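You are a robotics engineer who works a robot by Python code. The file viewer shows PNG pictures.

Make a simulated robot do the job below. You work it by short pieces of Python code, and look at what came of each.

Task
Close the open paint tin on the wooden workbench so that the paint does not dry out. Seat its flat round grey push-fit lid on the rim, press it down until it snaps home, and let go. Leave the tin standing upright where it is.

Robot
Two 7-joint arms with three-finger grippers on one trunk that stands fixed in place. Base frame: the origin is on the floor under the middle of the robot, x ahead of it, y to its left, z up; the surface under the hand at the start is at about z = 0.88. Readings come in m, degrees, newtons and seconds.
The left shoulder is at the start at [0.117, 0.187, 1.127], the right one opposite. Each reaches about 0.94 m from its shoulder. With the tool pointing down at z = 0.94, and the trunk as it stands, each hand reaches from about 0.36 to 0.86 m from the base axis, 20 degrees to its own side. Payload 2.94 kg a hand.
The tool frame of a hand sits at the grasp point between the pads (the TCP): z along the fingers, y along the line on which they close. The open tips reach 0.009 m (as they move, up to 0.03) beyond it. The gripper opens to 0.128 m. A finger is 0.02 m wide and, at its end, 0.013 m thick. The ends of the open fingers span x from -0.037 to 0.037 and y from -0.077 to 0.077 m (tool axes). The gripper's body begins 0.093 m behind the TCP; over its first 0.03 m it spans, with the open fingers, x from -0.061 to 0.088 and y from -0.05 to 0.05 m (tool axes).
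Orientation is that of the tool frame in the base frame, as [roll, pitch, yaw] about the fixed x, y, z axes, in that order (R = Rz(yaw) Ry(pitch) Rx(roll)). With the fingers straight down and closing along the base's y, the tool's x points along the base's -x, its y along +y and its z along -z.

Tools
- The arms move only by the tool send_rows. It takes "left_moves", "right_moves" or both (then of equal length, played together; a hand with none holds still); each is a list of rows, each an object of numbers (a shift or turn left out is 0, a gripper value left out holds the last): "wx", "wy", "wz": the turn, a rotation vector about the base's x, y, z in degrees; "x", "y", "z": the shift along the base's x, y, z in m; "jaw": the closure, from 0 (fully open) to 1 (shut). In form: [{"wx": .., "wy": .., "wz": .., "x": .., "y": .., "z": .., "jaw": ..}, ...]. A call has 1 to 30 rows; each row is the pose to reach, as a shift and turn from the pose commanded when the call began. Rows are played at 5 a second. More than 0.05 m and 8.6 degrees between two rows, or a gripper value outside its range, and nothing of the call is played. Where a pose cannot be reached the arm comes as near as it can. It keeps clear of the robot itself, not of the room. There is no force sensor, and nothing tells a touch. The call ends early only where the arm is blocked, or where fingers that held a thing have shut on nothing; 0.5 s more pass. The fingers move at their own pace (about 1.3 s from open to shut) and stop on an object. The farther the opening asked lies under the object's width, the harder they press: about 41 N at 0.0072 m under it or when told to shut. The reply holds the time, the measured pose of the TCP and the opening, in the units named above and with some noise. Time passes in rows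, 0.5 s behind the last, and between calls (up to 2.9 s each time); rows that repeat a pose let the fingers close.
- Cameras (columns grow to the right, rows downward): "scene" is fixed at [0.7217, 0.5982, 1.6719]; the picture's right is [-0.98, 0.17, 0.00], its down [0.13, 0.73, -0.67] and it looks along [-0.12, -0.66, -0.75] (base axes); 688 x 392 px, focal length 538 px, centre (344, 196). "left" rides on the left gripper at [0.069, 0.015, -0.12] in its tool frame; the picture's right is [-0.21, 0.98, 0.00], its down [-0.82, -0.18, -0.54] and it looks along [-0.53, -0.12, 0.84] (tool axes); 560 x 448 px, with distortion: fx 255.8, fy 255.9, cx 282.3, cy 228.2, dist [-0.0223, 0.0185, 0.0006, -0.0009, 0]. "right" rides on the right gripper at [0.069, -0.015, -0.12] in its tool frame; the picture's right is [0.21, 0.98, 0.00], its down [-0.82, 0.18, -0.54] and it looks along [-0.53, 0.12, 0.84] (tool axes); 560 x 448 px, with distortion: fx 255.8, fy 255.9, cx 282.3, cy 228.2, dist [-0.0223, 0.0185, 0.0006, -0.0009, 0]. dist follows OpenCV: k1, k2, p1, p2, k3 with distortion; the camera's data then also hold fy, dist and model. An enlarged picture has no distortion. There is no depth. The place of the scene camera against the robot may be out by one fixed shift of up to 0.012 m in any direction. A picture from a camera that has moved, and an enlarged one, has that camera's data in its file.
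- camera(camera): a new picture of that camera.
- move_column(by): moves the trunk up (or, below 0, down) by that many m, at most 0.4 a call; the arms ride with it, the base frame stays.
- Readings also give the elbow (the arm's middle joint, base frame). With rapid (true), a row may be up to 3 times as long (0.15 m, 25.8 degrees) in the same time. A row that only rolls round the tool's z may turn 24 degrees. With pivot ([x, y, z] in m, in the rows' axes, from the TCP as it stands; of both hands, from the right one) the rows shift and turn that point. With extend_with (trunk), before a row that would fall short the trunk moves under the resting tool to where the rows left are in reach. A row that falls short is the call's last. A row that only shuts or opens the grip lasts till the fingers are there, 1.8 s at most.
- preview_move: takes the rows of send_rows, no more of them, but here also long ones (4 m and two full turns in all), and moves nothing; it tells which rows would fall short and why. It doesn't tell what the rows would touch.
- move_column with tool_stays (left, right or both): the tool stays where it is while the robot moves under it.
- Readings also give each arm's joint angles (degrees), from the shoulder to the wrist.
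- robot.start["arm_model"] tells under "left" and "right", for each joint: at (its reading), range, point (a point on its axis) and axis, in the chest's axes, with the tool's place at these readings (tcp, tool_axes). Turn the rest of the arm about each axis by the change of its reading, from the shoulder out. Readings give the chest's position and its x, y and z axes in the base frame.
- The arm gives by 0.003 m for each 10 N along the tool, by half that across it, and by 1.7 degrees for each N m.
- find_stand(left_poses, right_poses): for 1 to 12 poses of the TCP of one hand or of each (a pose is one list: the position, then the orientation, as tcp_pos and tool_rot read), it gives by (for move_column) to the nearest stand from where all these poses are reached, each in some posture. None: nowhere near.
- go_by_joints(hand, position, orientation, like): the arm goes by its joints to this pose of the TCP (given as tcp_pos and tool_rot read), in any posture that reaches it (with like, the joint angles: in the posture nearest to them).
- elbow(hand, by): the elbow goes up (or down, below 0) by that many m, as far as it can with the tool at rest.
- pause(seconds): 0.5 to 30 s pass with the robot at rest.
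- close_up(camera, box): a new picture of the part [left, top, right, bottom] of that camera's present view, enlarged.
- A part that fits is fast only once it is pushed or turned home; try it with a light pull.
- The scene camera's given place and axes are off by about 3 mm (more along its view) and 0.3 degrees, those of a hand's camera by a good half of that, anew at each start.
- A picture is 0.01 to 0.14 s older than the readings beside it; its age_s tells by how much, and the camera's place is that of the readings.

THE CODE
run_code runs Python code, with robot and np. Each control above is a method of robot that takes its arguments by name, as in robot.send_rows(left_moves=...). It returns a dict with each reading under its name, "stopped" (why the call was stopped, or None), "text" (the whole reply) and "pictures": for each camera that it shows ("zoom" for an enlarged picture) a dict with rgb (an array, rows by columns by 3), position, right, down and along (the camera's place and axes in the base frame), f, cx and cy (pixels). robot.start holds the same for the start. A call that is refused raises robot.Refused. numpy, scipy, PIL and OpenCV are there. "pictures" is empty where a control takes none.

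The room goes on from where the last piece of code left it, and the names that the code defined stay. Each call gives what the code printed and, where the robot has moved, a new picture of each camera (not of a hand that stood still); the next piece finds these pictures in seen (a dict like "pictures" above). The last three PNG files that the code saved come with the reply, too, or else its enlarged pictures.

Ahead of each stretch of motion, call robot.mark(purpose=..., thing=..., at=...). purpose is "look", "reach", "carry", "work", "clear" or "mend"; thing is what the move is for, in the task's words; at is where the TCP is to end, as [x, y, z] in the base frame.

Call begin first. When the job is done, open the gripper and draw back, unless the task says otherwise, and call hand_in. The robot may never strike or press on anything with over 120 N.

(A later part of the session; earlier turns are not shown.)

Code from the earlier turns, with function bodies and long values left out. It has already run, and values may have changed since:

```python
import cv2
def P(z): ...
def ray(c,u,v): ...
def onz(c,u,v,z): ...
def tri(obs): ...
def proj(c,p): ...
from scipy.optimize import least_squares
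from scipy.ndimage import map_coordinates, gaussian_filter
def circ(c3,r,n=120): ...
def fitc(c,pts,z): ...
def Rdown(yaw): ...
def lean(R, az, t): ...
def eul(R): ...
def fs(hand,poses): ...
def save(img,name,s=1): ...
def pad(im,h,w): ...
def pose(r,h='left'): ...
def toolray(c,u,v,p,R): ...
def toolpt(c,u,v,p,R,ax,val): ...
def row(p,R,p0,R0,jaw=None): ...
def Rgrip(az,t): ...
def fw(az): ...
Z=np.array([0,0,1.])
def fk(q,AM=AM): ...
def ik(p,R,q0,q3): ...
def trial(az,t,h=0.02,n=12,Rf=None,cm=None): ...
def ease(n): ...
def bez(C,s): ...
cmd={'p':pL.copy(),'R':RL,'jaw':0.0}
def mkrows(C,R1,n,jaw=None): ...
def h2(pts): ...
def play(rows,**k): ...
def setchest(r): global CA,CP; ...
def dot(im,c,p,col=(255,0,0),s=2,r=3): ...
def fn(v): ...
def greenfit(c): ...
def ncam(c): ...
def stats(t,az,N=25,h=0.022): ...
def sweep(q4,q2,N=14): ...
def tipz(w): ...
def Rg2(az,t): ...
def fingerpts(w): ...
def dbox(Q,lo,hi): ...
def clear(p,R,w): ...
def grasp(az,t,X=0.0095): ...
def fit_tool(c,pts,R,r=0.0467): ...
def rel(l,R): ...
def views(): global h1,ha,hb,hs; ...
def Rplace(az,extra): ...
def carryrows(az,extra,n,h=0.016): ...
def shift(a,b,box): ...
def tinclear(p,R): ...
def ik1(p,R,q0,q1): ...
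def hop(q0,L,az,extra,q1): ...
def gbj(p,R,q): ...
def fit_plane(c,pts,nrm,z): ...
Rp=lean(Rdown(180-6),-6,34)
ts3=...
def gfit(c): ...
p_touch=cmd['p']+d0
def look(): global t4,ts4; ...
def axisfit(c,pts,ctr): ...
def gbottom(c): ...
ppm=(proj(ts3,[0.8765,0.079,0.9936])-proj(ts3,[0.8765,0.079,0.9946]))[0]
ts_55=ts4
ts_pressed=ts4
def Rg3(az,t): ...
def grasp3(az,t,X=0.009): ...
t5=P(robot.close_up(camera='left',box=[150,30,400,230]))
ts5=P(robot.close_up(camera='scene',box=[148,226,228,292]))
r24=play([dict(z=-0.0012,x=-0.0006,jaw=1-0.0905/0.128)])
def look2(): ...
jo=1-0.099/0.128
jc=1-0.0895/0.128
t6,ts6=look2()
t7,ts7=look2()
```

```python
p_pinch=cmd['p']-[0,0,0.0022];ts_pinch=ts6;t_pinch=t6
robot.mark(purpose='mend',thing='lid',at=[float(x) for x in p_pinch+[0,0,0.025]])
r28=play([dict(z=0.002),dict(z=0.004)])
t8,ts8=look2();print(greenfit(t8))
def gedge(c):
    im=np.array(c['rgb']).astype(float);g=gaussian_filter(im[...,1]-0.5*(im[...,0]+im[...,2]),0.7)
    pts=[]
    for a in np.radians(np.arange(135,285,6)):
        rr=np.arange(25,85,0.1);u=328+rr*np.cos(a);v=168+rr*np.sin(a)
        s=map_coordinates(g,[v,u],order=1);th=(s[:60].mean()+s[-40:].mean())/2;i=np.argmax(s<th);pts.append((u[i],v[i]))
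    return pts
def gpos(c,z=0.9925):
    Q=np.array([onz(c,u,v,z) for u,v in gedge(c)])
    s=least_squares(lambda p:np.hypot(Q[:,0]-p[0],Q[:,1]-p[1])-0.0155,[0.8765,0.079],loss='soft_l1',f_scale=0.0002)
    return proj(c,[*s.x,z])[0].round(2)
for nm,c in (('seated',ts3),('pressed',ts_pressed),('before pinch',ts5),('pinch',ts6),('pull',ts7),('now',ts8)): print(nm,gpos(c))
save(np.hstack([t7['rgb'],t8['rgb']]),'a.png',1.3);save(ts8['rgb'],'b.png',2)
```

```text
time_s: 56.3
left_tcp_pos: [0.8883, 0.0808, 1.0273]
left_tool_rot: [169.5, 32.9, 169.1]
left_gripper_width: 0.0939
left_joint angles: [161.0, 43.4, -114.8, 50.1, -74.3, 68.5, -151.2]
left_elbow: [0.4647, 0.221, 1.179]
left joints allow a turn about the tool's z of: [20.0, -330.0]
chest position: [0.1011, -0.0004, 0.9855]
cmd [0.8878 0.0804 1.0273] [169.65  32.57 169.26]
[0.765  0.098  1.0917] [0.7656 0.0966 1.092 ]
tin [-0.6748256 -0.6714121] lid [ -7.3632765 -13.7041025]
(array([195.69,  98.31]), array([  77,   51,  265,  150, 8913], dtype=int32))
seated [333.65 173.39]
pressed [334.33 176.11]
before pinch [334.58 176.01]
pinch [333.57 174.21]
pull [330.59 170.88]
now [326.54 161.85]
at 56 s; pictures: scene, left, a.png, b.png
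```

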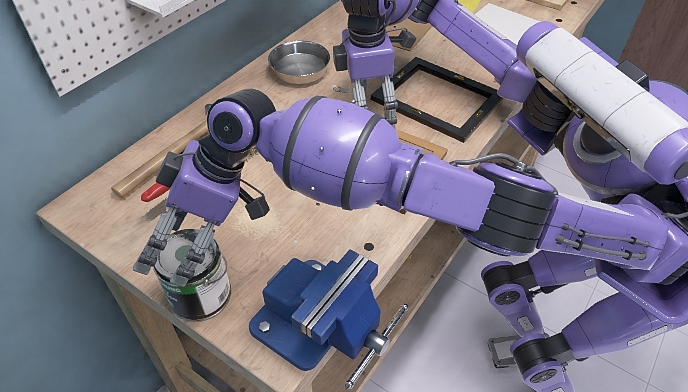

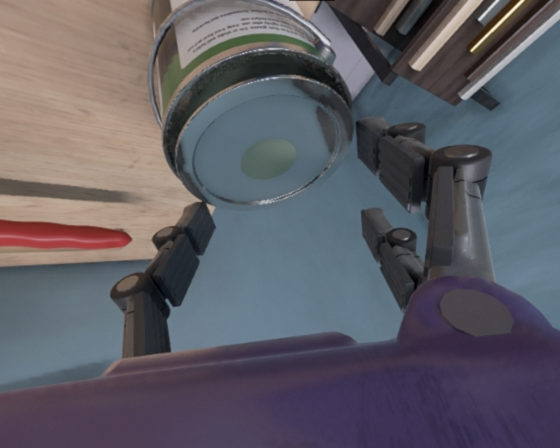

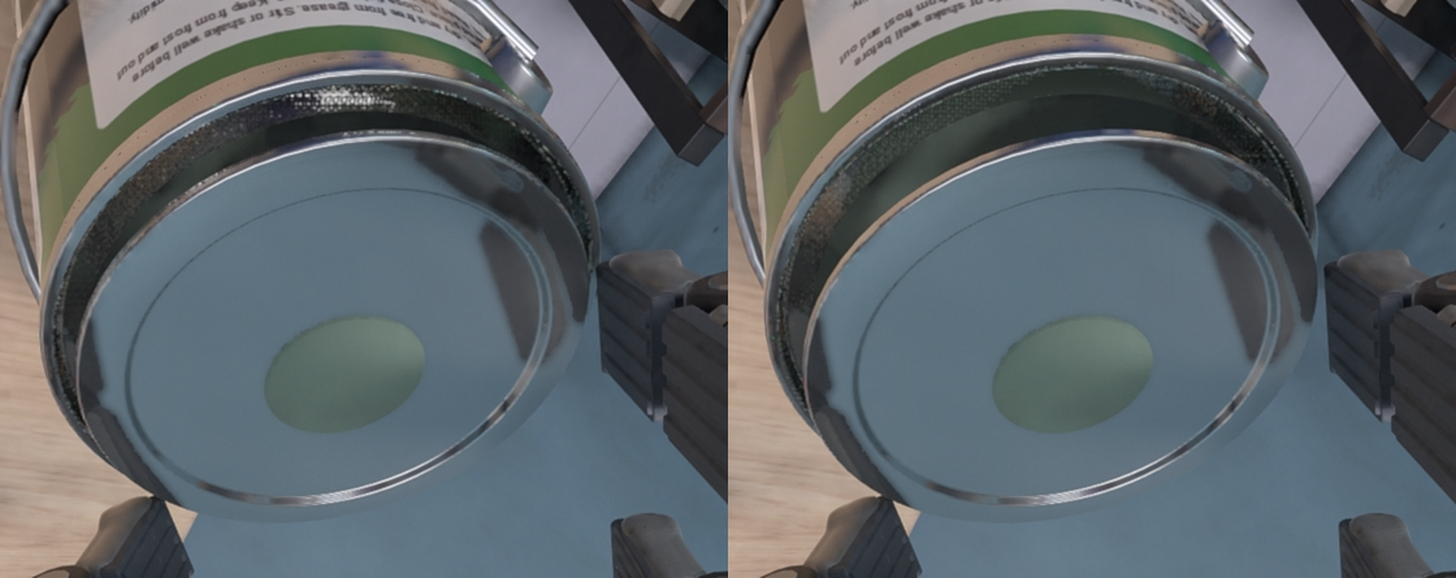

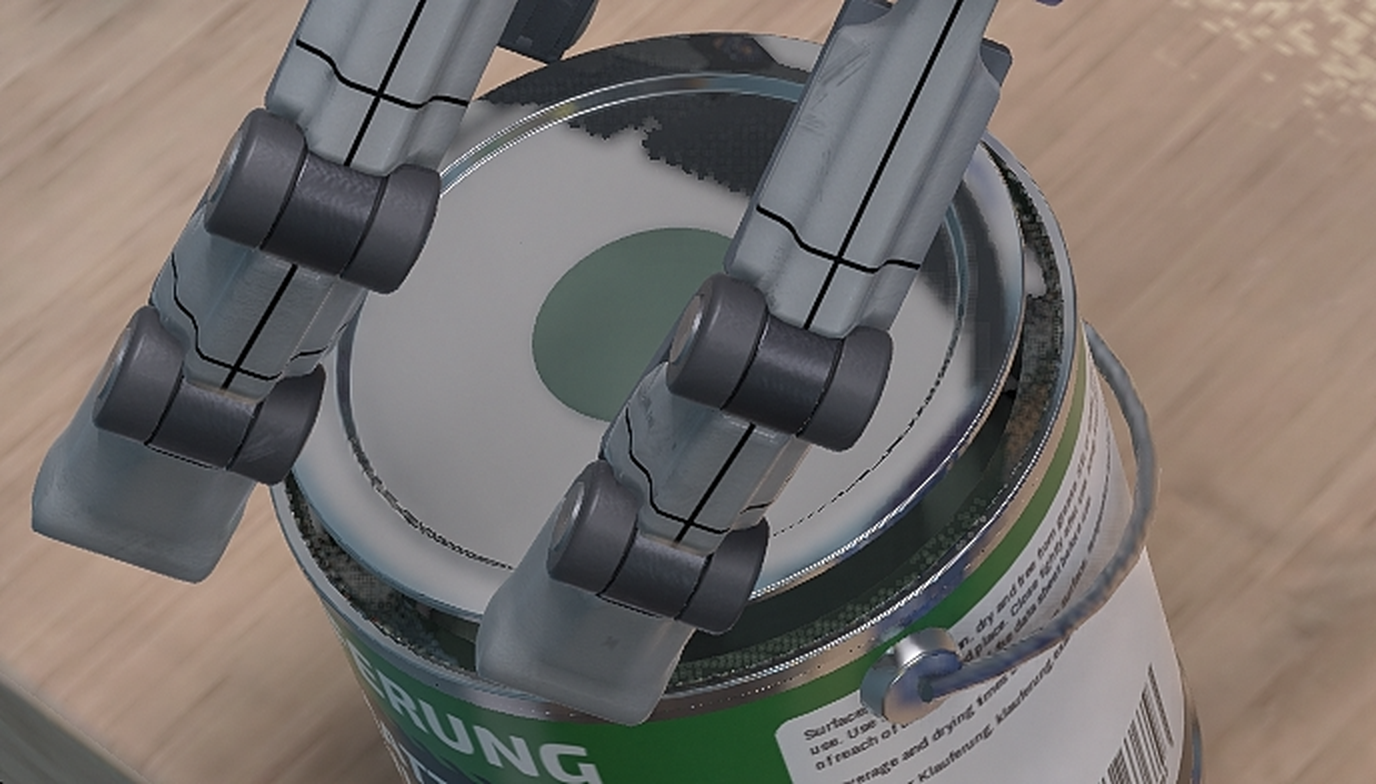

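```python
r29=play(mkrows([p_pinch+[-0.0007,0,0.025]],cmd['R'],3))
r=robot.elbow(hand='left',by=0.028);print(r['time_s'],r['left_tcp_pos'],r['left_joint angles'],r['left_gripper_width'],r['stopped'])
def gL(c):
    im=np.array(c['rgb']).copy();im[:225]=0;return greenfit(im)[0]
t9=P(robot.close_up(camera='left',box=[150,30,400,230]));print(gL(t_pinch),gL(t8),gL(t9))
if r['left_gripper_width']>0.093:
    robot.mark(purpose='mend',thing='lid',at=[float(x) for x in p_pinch])
    r30=play(mkrows([p_pinch+[-0.0007,0,0.004]],cmd['R'],4))
    t10,ts10=look2();print(gL(t10),gpos(ts10))
    save(t10['rgb'],'a.png',2);save(ts10['rgb'],'b.png',2)
```

```text
time_s: 57.3
left_tcp_pos: [0.8866, 0.0791, 1.0448]
left_tool_rot: [169.4, 32.9, 169.1]
left_gripper_width: 0.0939
left_joint angles: [161.6, 42.5, -114.0, 47.2, -73.7, 70.5, -153.1]
left_elbow: [0.4633, 0.2169, 1.1843]
left joints allow a turn about the tool's z of: [10.0, -330.0]
chest position: [0.1013, -0.0004, 0.9855]
cmd [0.8871 0.0804 1.0461] [169.65  32.57 169.26]
58.3 [0.8883, 0.079, 1.0452] [167.5, 38.8, -132.3, 46.9, -56.7, 64.1, -156.5] 0.0939 None
[264.53 287.43] [264.45 287.43] [264.45 287.27]
time_s: 59.4
left_tcp_pos: [0.8873, 0.0798, 1.025]
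left_tool_rot: [169.5, 32.9, 169.1]
left_gripper_width: 0.0939
left_joint angles: [165.2, 41.2, -127.0, 50.6, -63.7, 63.6, -152.7]
left_elbow: [0.4522, 0.2062, 1.1947]
left joints allow a turn about the tool's z of: [20.0, -330.0]
chest position: [0.1006, 0.0003, 0.9853]
cmd [0.8871 0.0804 1.0251] [169.65  32.57 169.26]
[0.7647 0.0959 1.0882] [0.7649 0.0966 1.0898]
tin [-0.65988344 -0.6699628 ] lid [-2.1624777 -9.569856 ]
[264.49 287.28] [331.94 165.86]
at 59 s; pictures: scene, a.png, b.png
```

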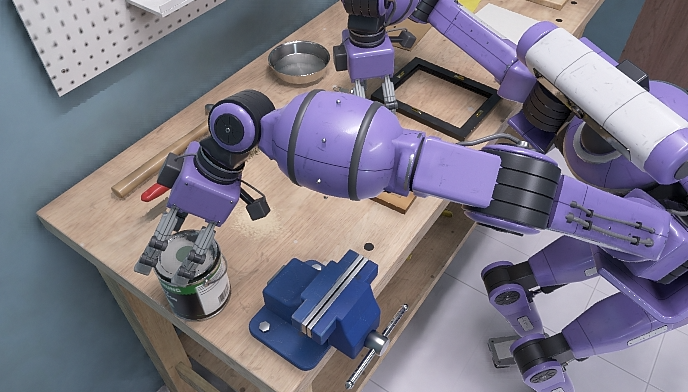

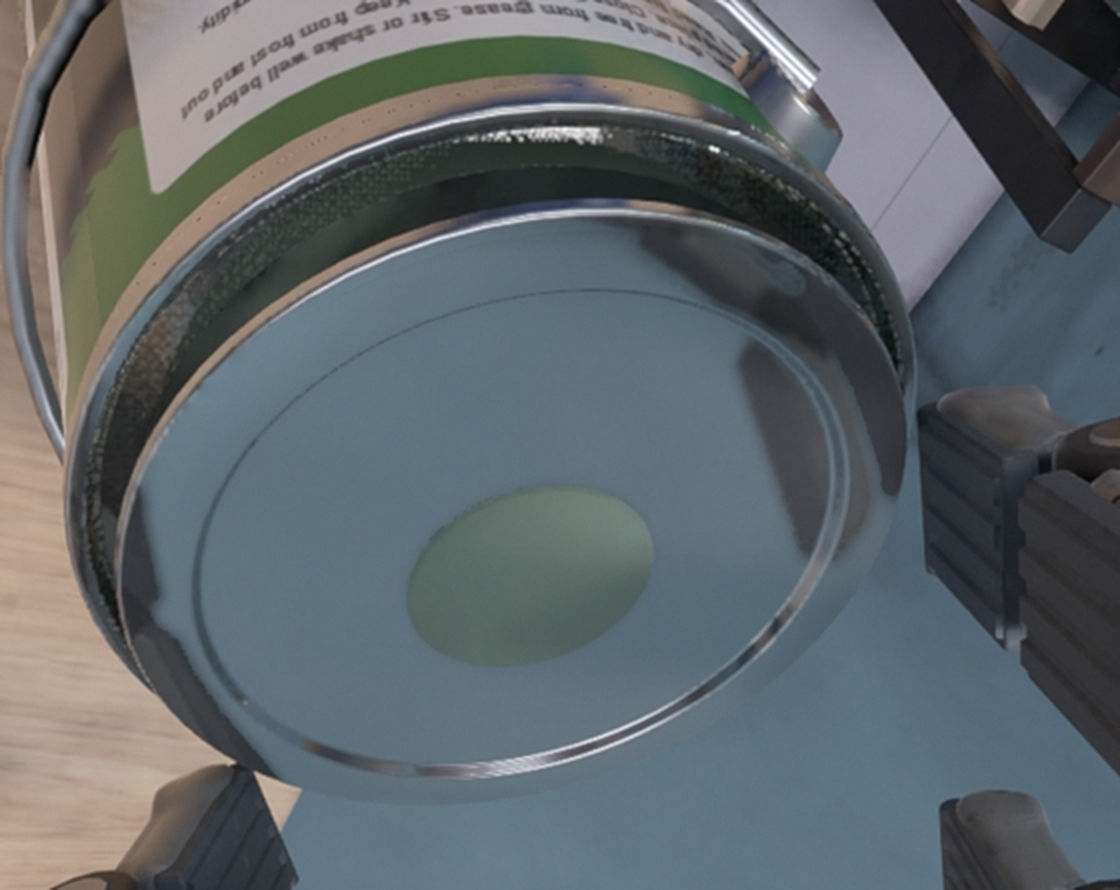

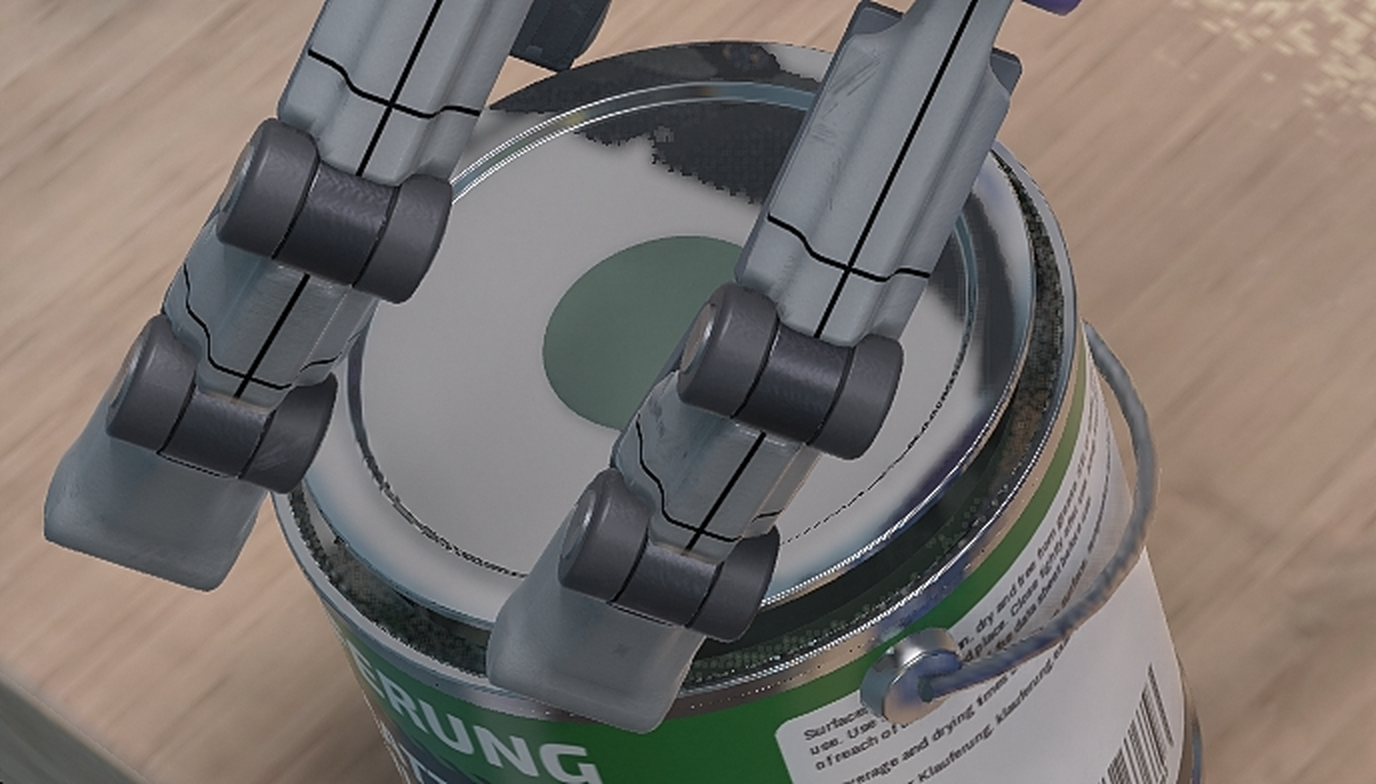

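```python
def cam_shift(a,b):
    A=cv2.cvtColor(np.array(a['rgb']),cv2.COLOR_RGB2GRAY);B=cv2.cvtColor(np.array(b['rgb']),cv2.COLOR_RGB2GRAY)
    m=np.zeros_like(A);cv2.fillPoly(m,[np.array([(70,40),(150,18),(370,18),(372,48),(270,30),(160,60),(78,110)])],255)
    p0=cv2.goodFeaturesToTrack(A,80,0.05,4,mask=m);p1,st,er=cv2.calcOpticalFlowPyrLK(A,B,p0,None,winSize=(15,15),maxLevel=3)
    ok=(st[:,0]==1)&(p1[:,0,1]>6);p0=p0[ok,0];p1=p1[ok,0];X=[]
    ctr=np.array([0.8732,0.0846])
    for u,v in p0:
        o,d=ray(a,u,v);oc=o[:2]-ctr;aa=d[:2]@d[:2];bb=oc@d[:2];cc=oc@oc-0.0507**2;X.append(o+d*(-bb-np.sqrt(max(bb*bb-aa*cc,0)))/aa)
    X=np.array(X);s=least_squares(lambda t:(proj(a,X-t*1e-3)-p1).ravel(),[0,0,0],loss='soft_l1',f_scale=0.3)
    return s.x.round(2),len(X),np.median(np.abs(s.fun)).round(2)
print('pinch->pull',cam_shift(t_pinch,t7),'->+6',cam_shift(t_pinch,t8),'->now',cam_shift(t_pinch,t10))
J=np.array([(proj(ts3,np.array([0.8765,0.079,0.993])+1e-3*e)-proj(ts3,[0.8765,0.079,0.993]))[0] for e in np.eye(3)]).T;print(J.round(2))
for c in (t7,t8,t10): print(J@cam_shift(t_pinch,c)[0])
print([gpos(c)-gpos(ts_pinch) for c in (ts7,ts8,ts10)])
```

```text
pinch->pull (array([0.32, 0.13, 1.68]), 67, np.float64(0.13)) ->+6 (array([0.34, 0.5 , 5.76]), 42, np.float64(0.18)) ->now (array([-0.46,  0.26,  3.7 ]), 71, np.float64(0.09))
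[[-3.93 -0.07 -0.84]
 [ 0.55  3.11 -2.26]]
[-2.68384972 -3.20981995]
[ -6.22920174 -11.25262565]
[-1.33025302 -7.79204728]
[array([-2.98, -3.33]), array([ -7.03, -12.36]), array([-1.63, -8.35])]
at 59 s; pictures: none, as the robot has not moved
```

```python
def report():
    t=P(robot.close_up(camera='left',box=[150,30,400,230]));s=P(robot.close_up(camera='scene',box=[148,226,228,292]))
    tin=shift(ts5,s,(400,345,600,390));g=gpos(s)-gpos(ts5)-tin
    print('tin px',tin.round(2),'lid px rel. pressed',g.round(2),'=> height mm',round(-g[1]/2.26,2),'hand vs tin since pinch',cam_shift(t_pinch,t)[0],'lid in hand',gL(t)-gL(t_pinch))
    save(t['rgb'],'a.png',2);save(s['rgb'],'b.png',2);return t,s
r31=play([dict(x=0.00045,y=-0.0002,z=-0.002),dict(x=0.00045,y=-0.0002,z=-0.004)])
t11,ts11=report()
```

```text
time_s: 60.1
left_tcp_pos: [0.8886, 0.0788, 1.0216]
left_tool_rot: [169.4, 33.0, 169.0]
left_gripper_width: 0.0939
left_joint angles: [163.3, 42.1, -122.6, 50.9, -68.0, 64.8, -151.6]
left_elbow: [0.4553, 0.2152, 1.1928]
left joints allow a turn about the tool's z of: [20.0, -330.0]
chest position: [0.1005, 0.0004, 0.9876]
cmd [0.8876 0.0802 1.0211] [169.65  32.57 169.26]
tin px [-0.67 -0.71] lid px rel. pressed [-2.51 -3.37] => height mm 1.49 hand vs tin since pinch [0.36 0.05 0.95] lid in hand [-0.05 -0.12]
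at 60 s; pictures: scene, a.png, b.png
```

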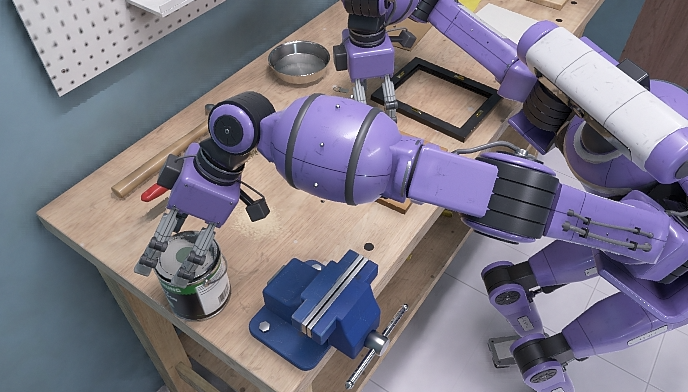

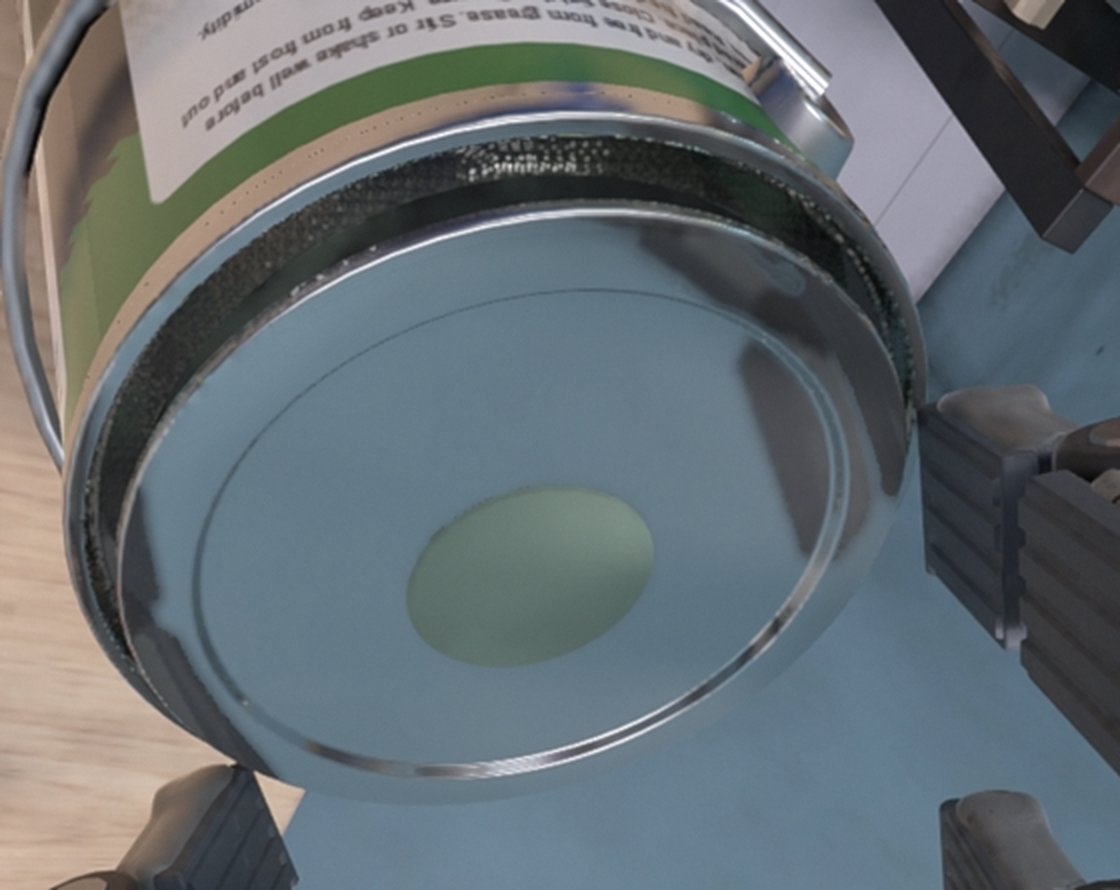

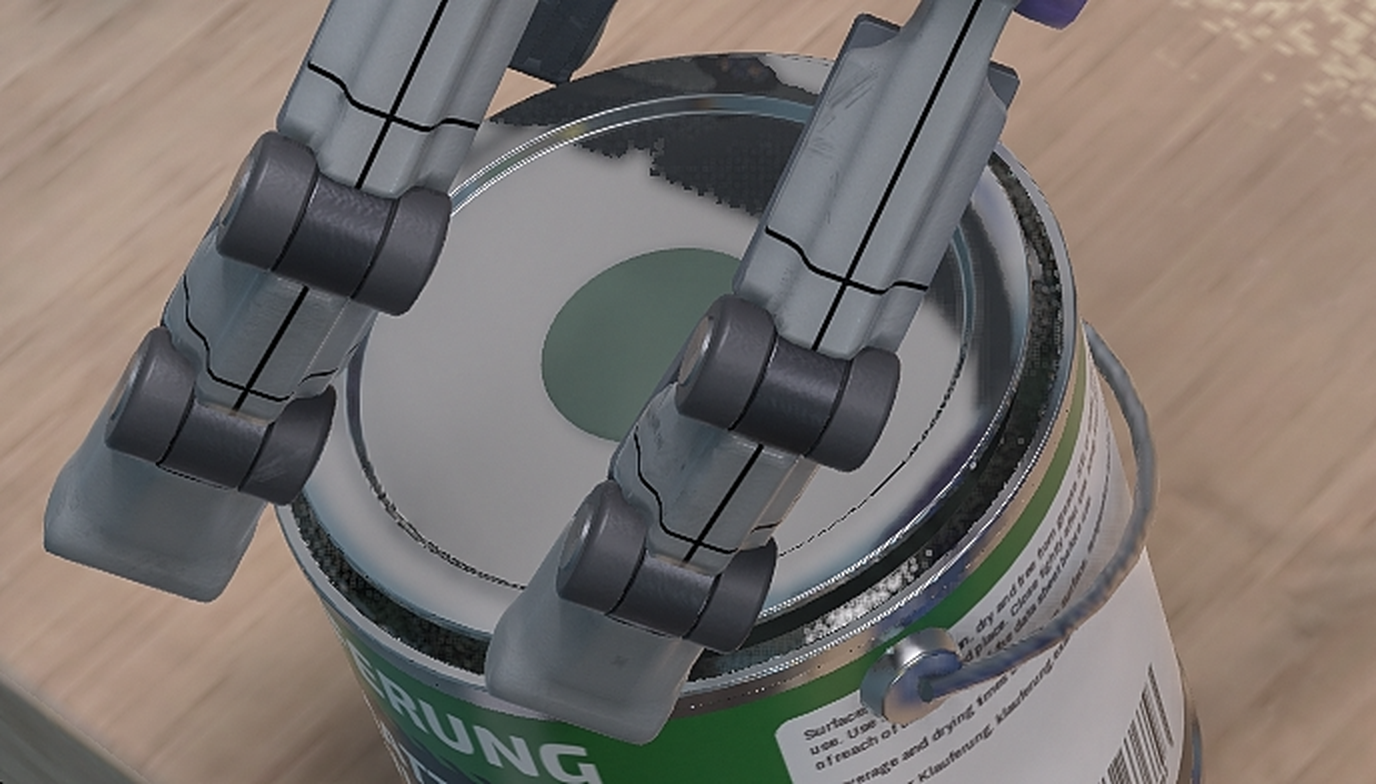

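```python
d20=-Z+np.tan(np.radians(20))*fw(-4)
p_seat=cmd['p'].copy()
def push(*ds): return play([dict(zip('xyz',map(float,d*d20))) for d in ds])
r32=push(0.002,0.0045)
t12,ts12=report()
```

```text
time_s: 60.8
left_tcp_pos: [0.8885, 0.0786, 1.0214]
left_tool_rot: [169.3, 33.0, 169.1]
left_gripper_width: 0.0939
left_joint angles: [162.2, 42.7, -119.3, 50.6, -70.9, 66.2, -151.2]
left_elbow: [0.4591, 0.2185, 1.1879]
left joints allow a turn about the tool's z of: [20.0, -330.0]
chest position: [0.0993, 0.0007, 0.9851]
cmd [0.8892 0.08   1.0166] [169.65  32.57 169.26]
tin px [-0.69 -0.69] lid px rel. pressed [-2.04 -3.58] => height mm 1.58 hand vs tin since pinch [ 0.27 -0.13  0.83] lid in hand [ 0.06 -0.2 ]
at 61 s; pictures: scene, a.png, b.png
```

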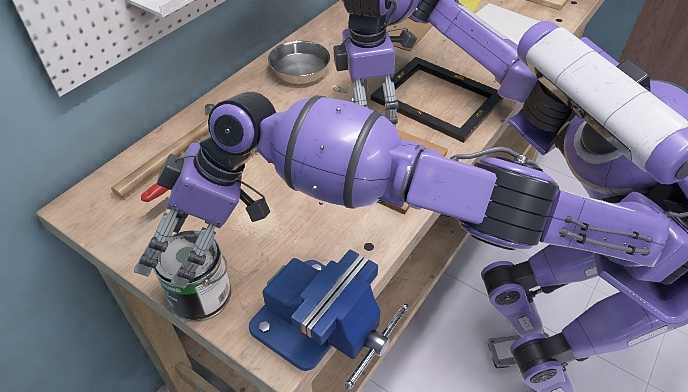

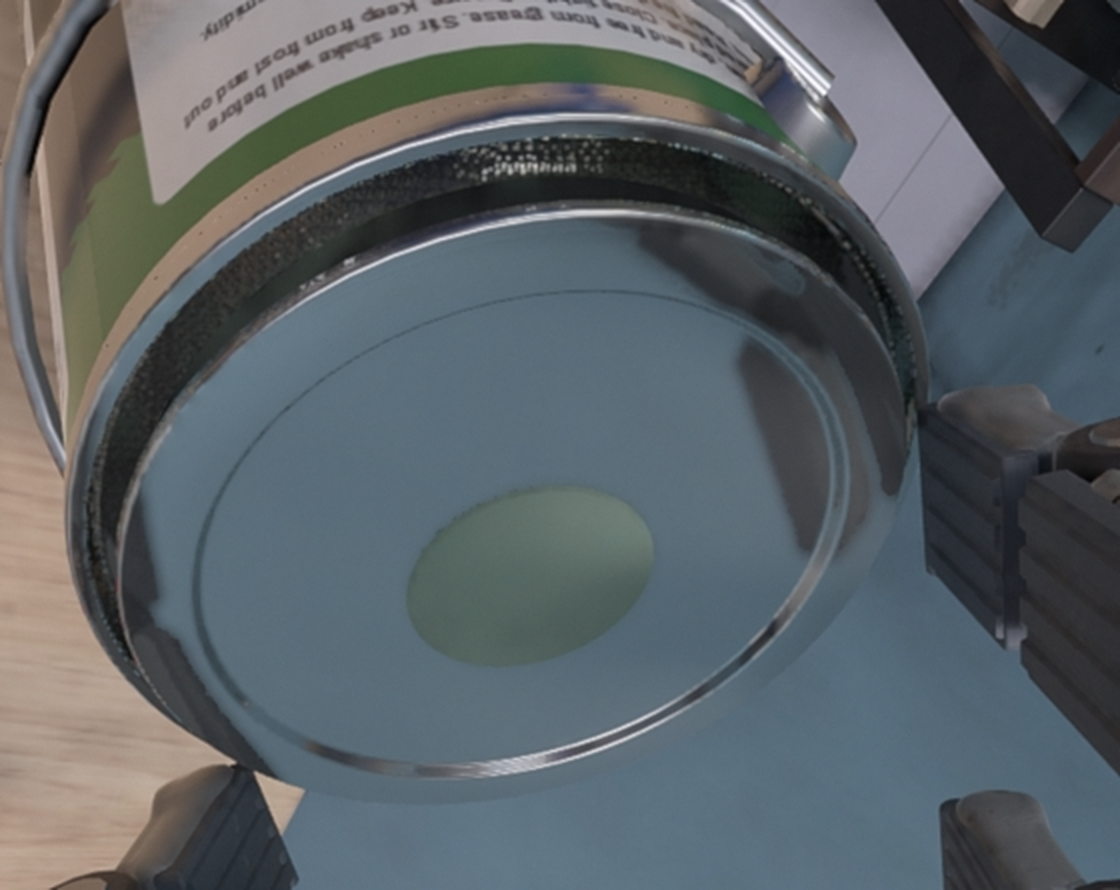

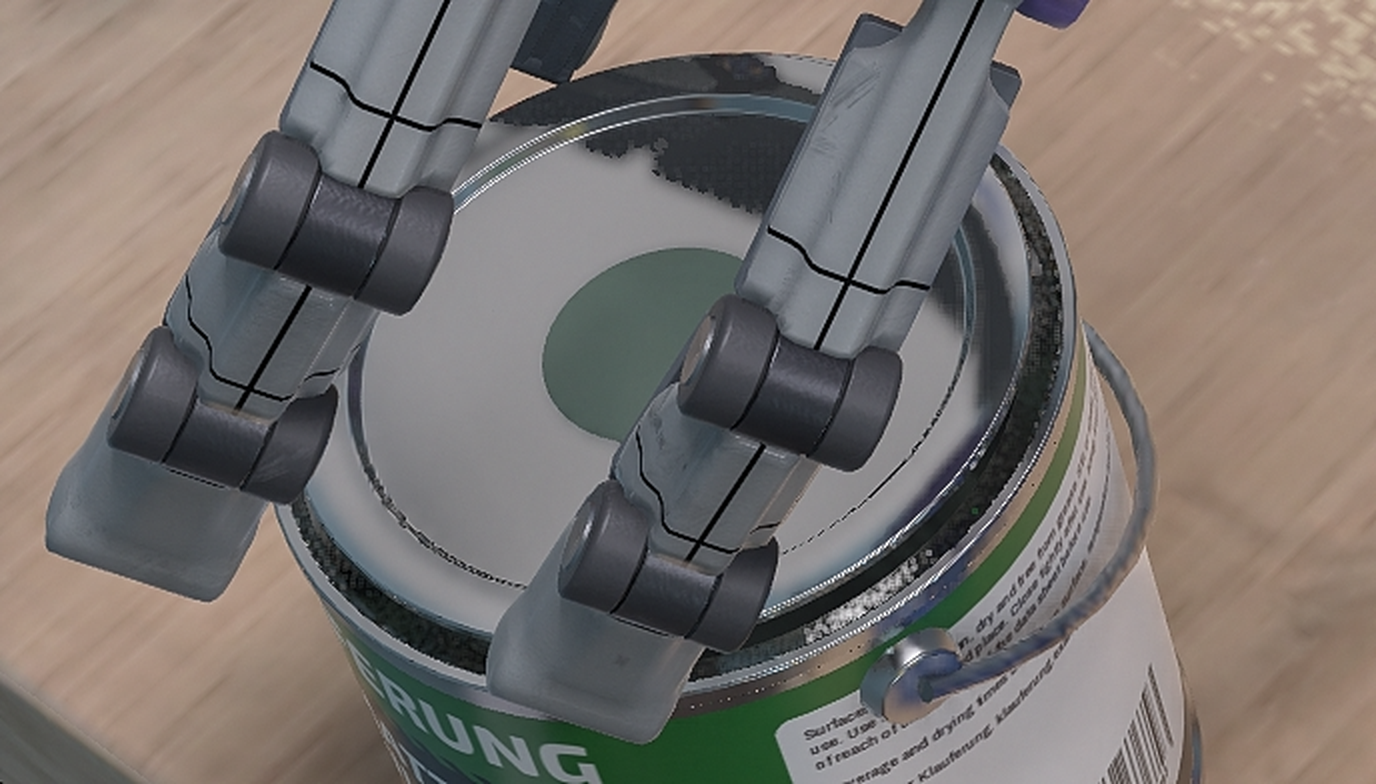

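```python
r33=push(0.004)
t13,ts13=report()
```

```text
time_s: 61.5
left_tcp_pos: [0.888, 0.08, 1.0217]
left_tool_rot: [169.4, 33.0, 169.1]
left_gripper_width: 0.0939
left_joint angles: [161.1, 43.1, -116.8, 50.5, -73.1, 67.2, -150.9]
left_elbow: [0.4603, 0.2195, 1.1802]
left joints allow a turn about the tool's z of: [0.0, -330.0]
chest position: [0.0989, 0.0005, 0.985]
cmd [0.8907 0.0799 1.0126] [169.65  32.57 169.26]
tin px [-0.74 -0.7 ] lid px rel. pressed [-1.92 -2.16] => height mm 0.95 hand vs tin since pinch [ 0.44 -0.19  0.18] lid in hand [0.11 0.19]
at 61 s; pictures: scene, a.png, b.png
```

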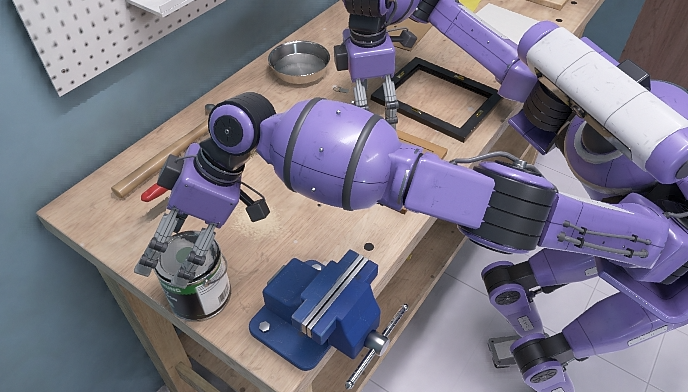

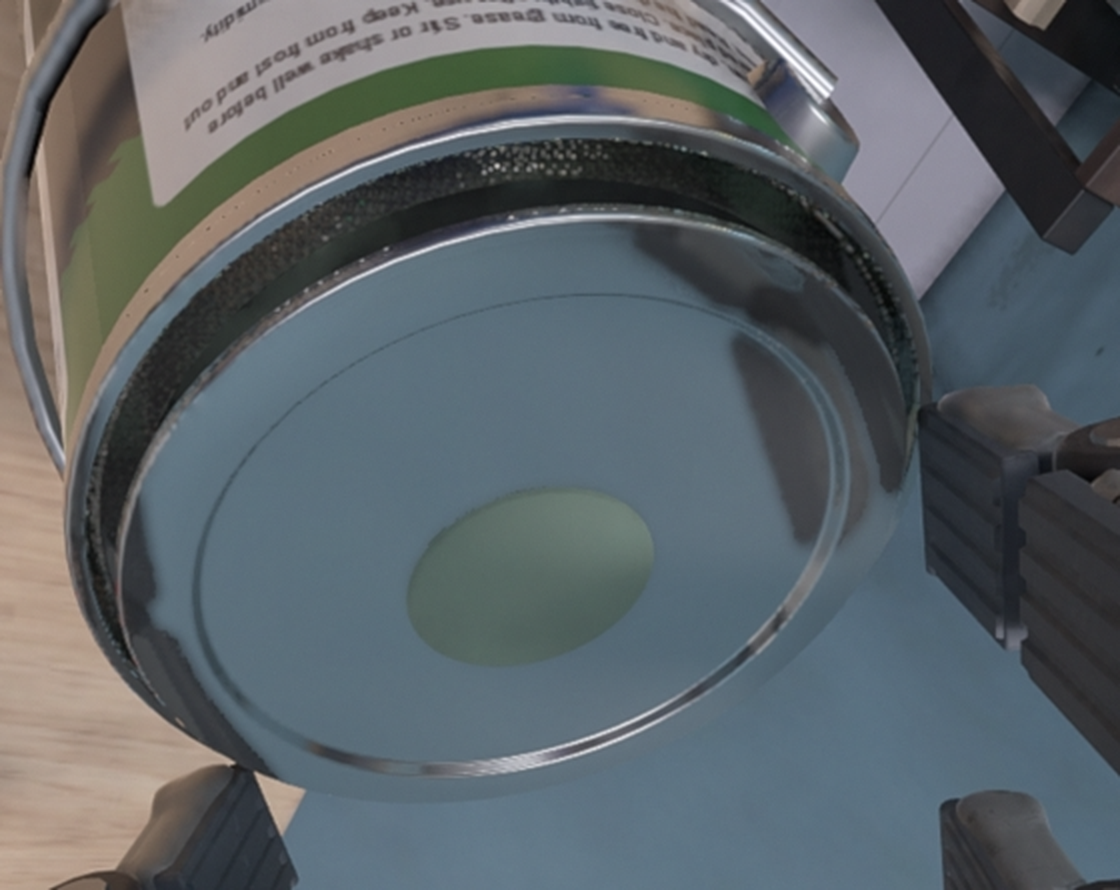

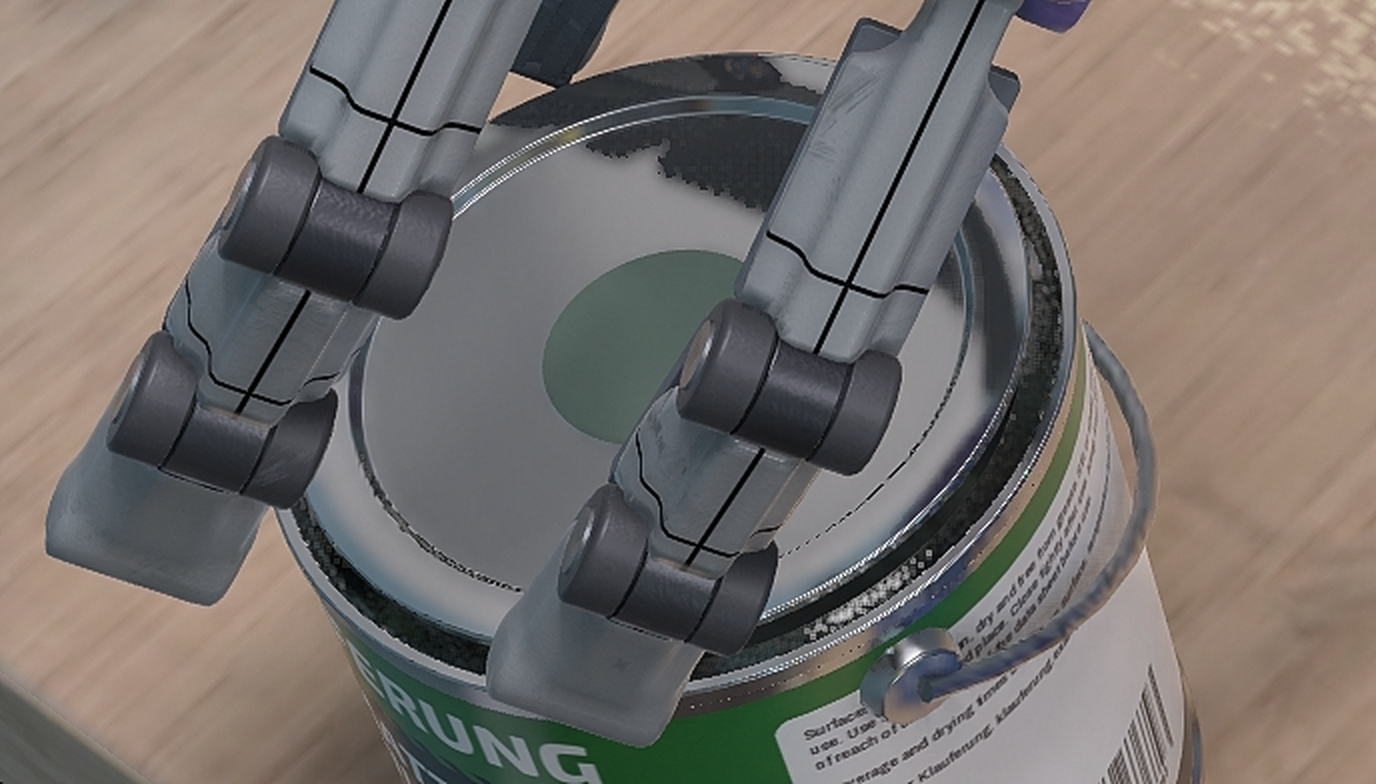

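```python
p0,R0=cmd['p'].copy(),cmd['R']
ph=p_touch+[0,-0.0005,0.012]
jo=1-0.100/0.128
rows=[row(p_seat+[0,0,0.0005],R0,p0,R0,jo),row(p_seat+[0,0,0.001],R0,p0,R0,jo)]
robot.mark(purpose='mend',thing='lid',at=[float(x) for x in ph])
r34=play(rows)
t14,ts14=report()
if r34['left_gripper_width']>0.098:
    rows=mkrows([cmd['p']+[-0.002,0,0.04],ph+[0,0,0.012],ph],Rp,8)
    for i,rw in enumerate(rows):
        if i>=2: rw['jaw']=1.0
    pv=robot.preview_move(left_moves=rows)['text'];print(pv)
    if pv.startswith('every'):
        r35=play(rows);look();print(gpos(ts4)-gpos(ts5)-shift(ts5,ts4,(400,345,600,390)))
```

```text
time_s: 62.3
left_tcp_pos: [0.8878, 0.0799, 1.0221]
left_tool_rot: [169.4, 32.4, 169.1]
left_gripper_width: 0.1001
left_joint angles: [161.2, 43.0, -116.5, 50.1, -72.8, 67.9, -151.3]
left_elbow: [0.4633, 0.2161, 1.1803]
left joints allow a turn about the tool's z of: [0.0, -330.0]
chest position: [0.1012, 0.0005, 0.9861]
cmd [0.8876 0.0802 1.0221] [169.65  32.57 169.26]
tin px [-0.69 -0.68] lid px rel. pressed [-0.9  -3.94] => height mm 1.74 hand vs tin since pinch [-0.02 -0.24  1.02] lid in hand [0.73 0.06]
every row is in reach
time_s: 63.7
left_tcp_pos: [0.8875, 0.0786, 1.0507]
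left_tool_rot: [173.5, 33.2, 170.9]
left_gripper_width: 0.028
left_joint angles: [160.6, 44.4, -110.3, 47.6, -74.1, 70.5, -153.2]
left_elbow: [0.4597, 0.2277, 1.1813]
left joints allow a turn about the tool's z of: [0.0, -330.0]
chest position: [0.0993, -0.0002, 0.9857]
stopped in row 5 (left hand): the arm was blocked (arm near the robot's body); the commanded pose is now the measured one
cmd [0.8875 0.0786 1.0507] [173.5  33.2 170.9]
[0.7641 0.1017 1.1146] [0.7653 0.0995 1.1141]
(array([345.65, 186.04]), array([ 274,  135,  120,   86, 4432], dtype=int32)) tin moved px [-0.925874  -1.0463213]
[20.92548805 -8.93969325]
at 64 s; pictures: scene, left, a.png, b.png
```

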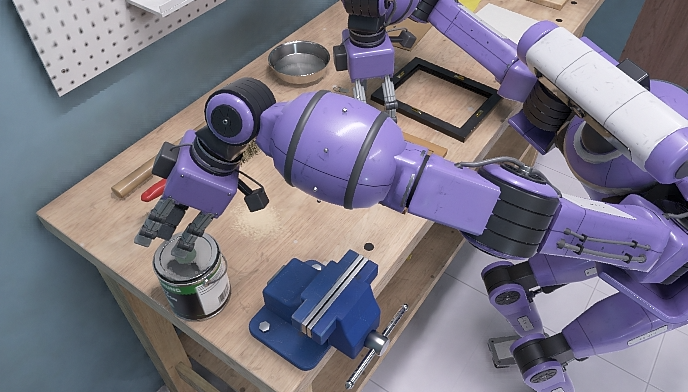

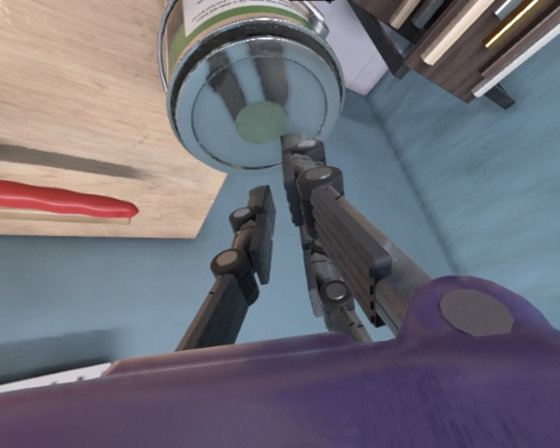

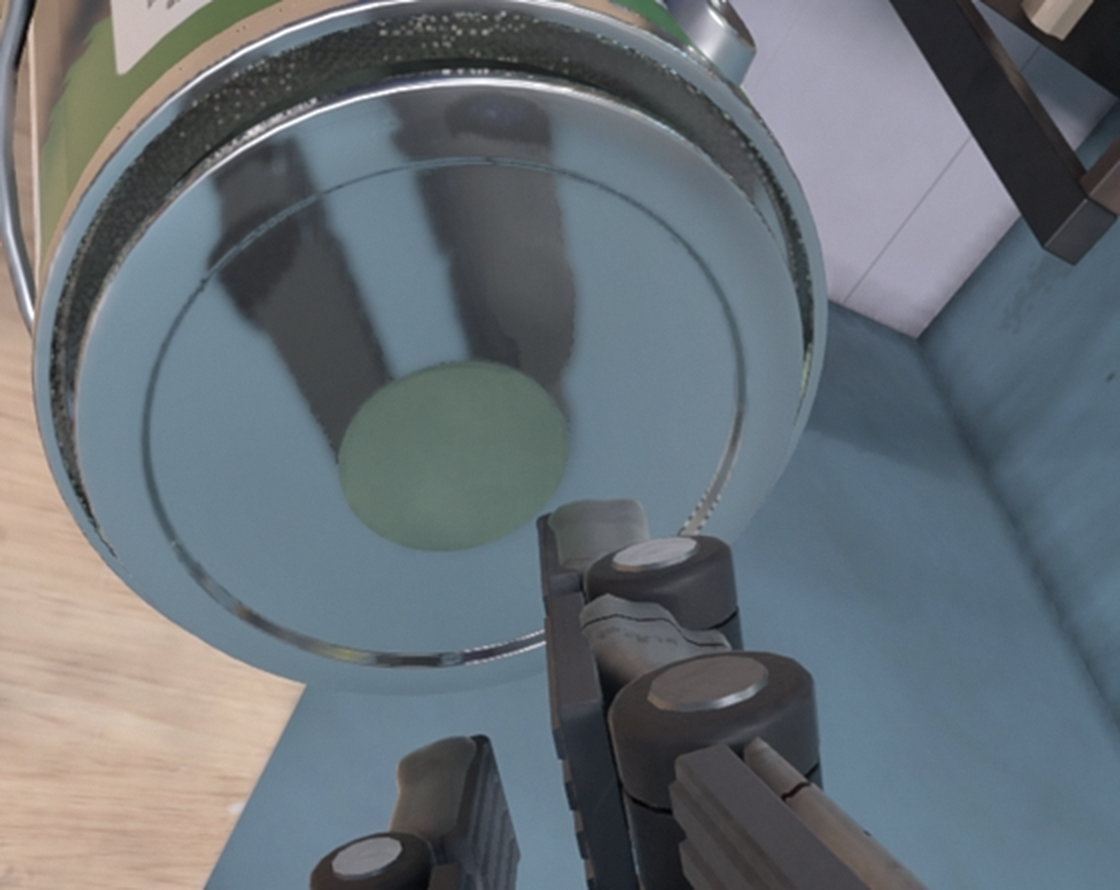

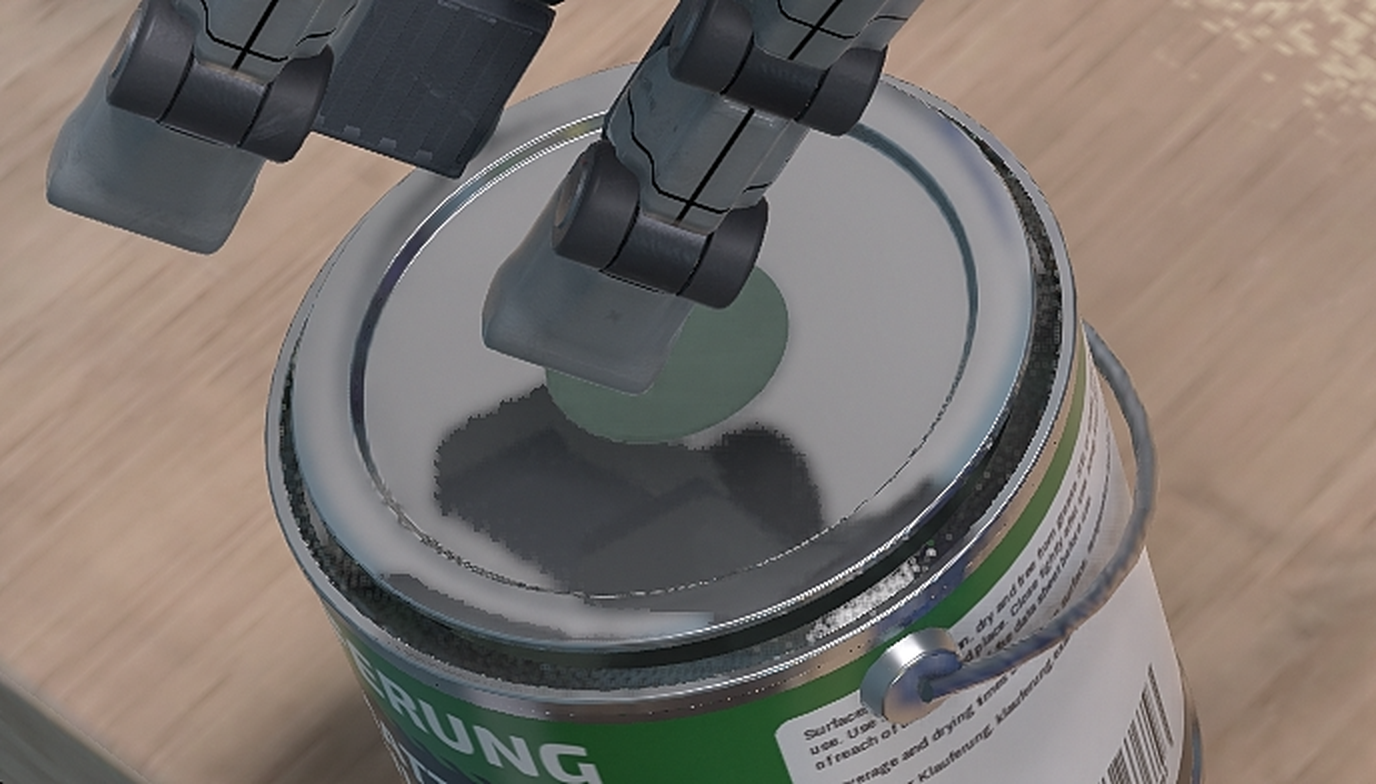

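```python
r=robot.elbow(hand='left',by=0.034);print(r['time_s'],r['left_tcp_pos'],r['left_joint angles'],r['left_gripper_width'],r['stopped'])
rows=mkrows([ph+[0,0,0.006],p_touch+[0,-0.0005,0.006]],Rp,4,jaw=1.0)
pv=robot.preview_move(left_moves=rows)['text'];print(pv)
def gpos2(c,z=0.9925):
    im=np.array(c['rgb']).astype(float);g=gaussian_filter((im[...,1]-0.5*(im[...,0]+im[...,2])),0.7);pts=[]
    for a in np.radians(np.arange(0,175,6)):
        rr=np.arange(30,80,0.1);u=334+rr*np.cos(a);v=177+rr*np.sin(a)
        s=map_coordinates(g,[v,u],order=1);i=np.argmin(np.gradient(gaussian_filter(s,6)));pts.append((u[i],v[i]))
    Q=np.array([onz(c,u,v,z) for u,v in pts])
    s=least_squares(lambda p:np.hypot(Q[:,0]-p[0],Q[:,1]-p[1])-0.0155,[0.8765,0.079],loss='soft_l1',f_scale=0.0002)
    return proj(c,[*s.x,z])[0]
def report2():
    global t4,ts4
    t4=P(robot.close_up(camera='left',box=[160,20,410,220]));ts4=P(robot.close_up(camera='scene',box=[148,226,228,292]))
    tin=shift(ts_pressed,ts4,(400,345,600,390));g=gpos2(ts4)-gpos2(ts_pressed)-tin
    print('tin px',tin.round(2),'lid px rel. pressed',g.round(2),'height mm',round(-g[1]/2.26,2))
    save(t4['rgb'],'a.png',2);save(ts4['rgb'],'b.png',2);return t4,ts4
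if pv.startswith('every'):
    r36=play(rows);t15,ts15=report2()
print('first seat',gpos2(ts3)-gpos2(ts_pressed),'55N',gpos2(ts_55)-gpos2(ts_pressed))
```

```text
64.8 [0.8859, 0.0793, 1.0505] [168.1, 39.8, -133.4, 47.1, -52.6, 62.4, -157.7] 0.0 None
every row is in reach
time_s: 66.3
left_tcp_pos: [0.8883, 0.0817, 1.0401]
left_tool_rot: [179.8, 34.2, 174.2]
left_gripper_width: 0.0
left_joint angles: [166.2, 44.1, -127.9, 50.6, -55.2, 59.9, -155.5]
left_elbow: [0.4468, 0.2277, 1.205]
left joints allow a turn about the tool's z of: [10.0, -330.0]
chest position: [0.0993, -0.0001, 0.9859]
cmd [0.8883 0.0801 1.0402] [180.  34. 174.]
tin px [-0.7 -0.7] lid px rel. pressed [-0.57 -3.45] height mm 1.53
first seat [-0.4963054  -2.45982751] 55N [0.24521468 0.77731793]
at 67 s; pictures: scene, left, a.png, b.png
```

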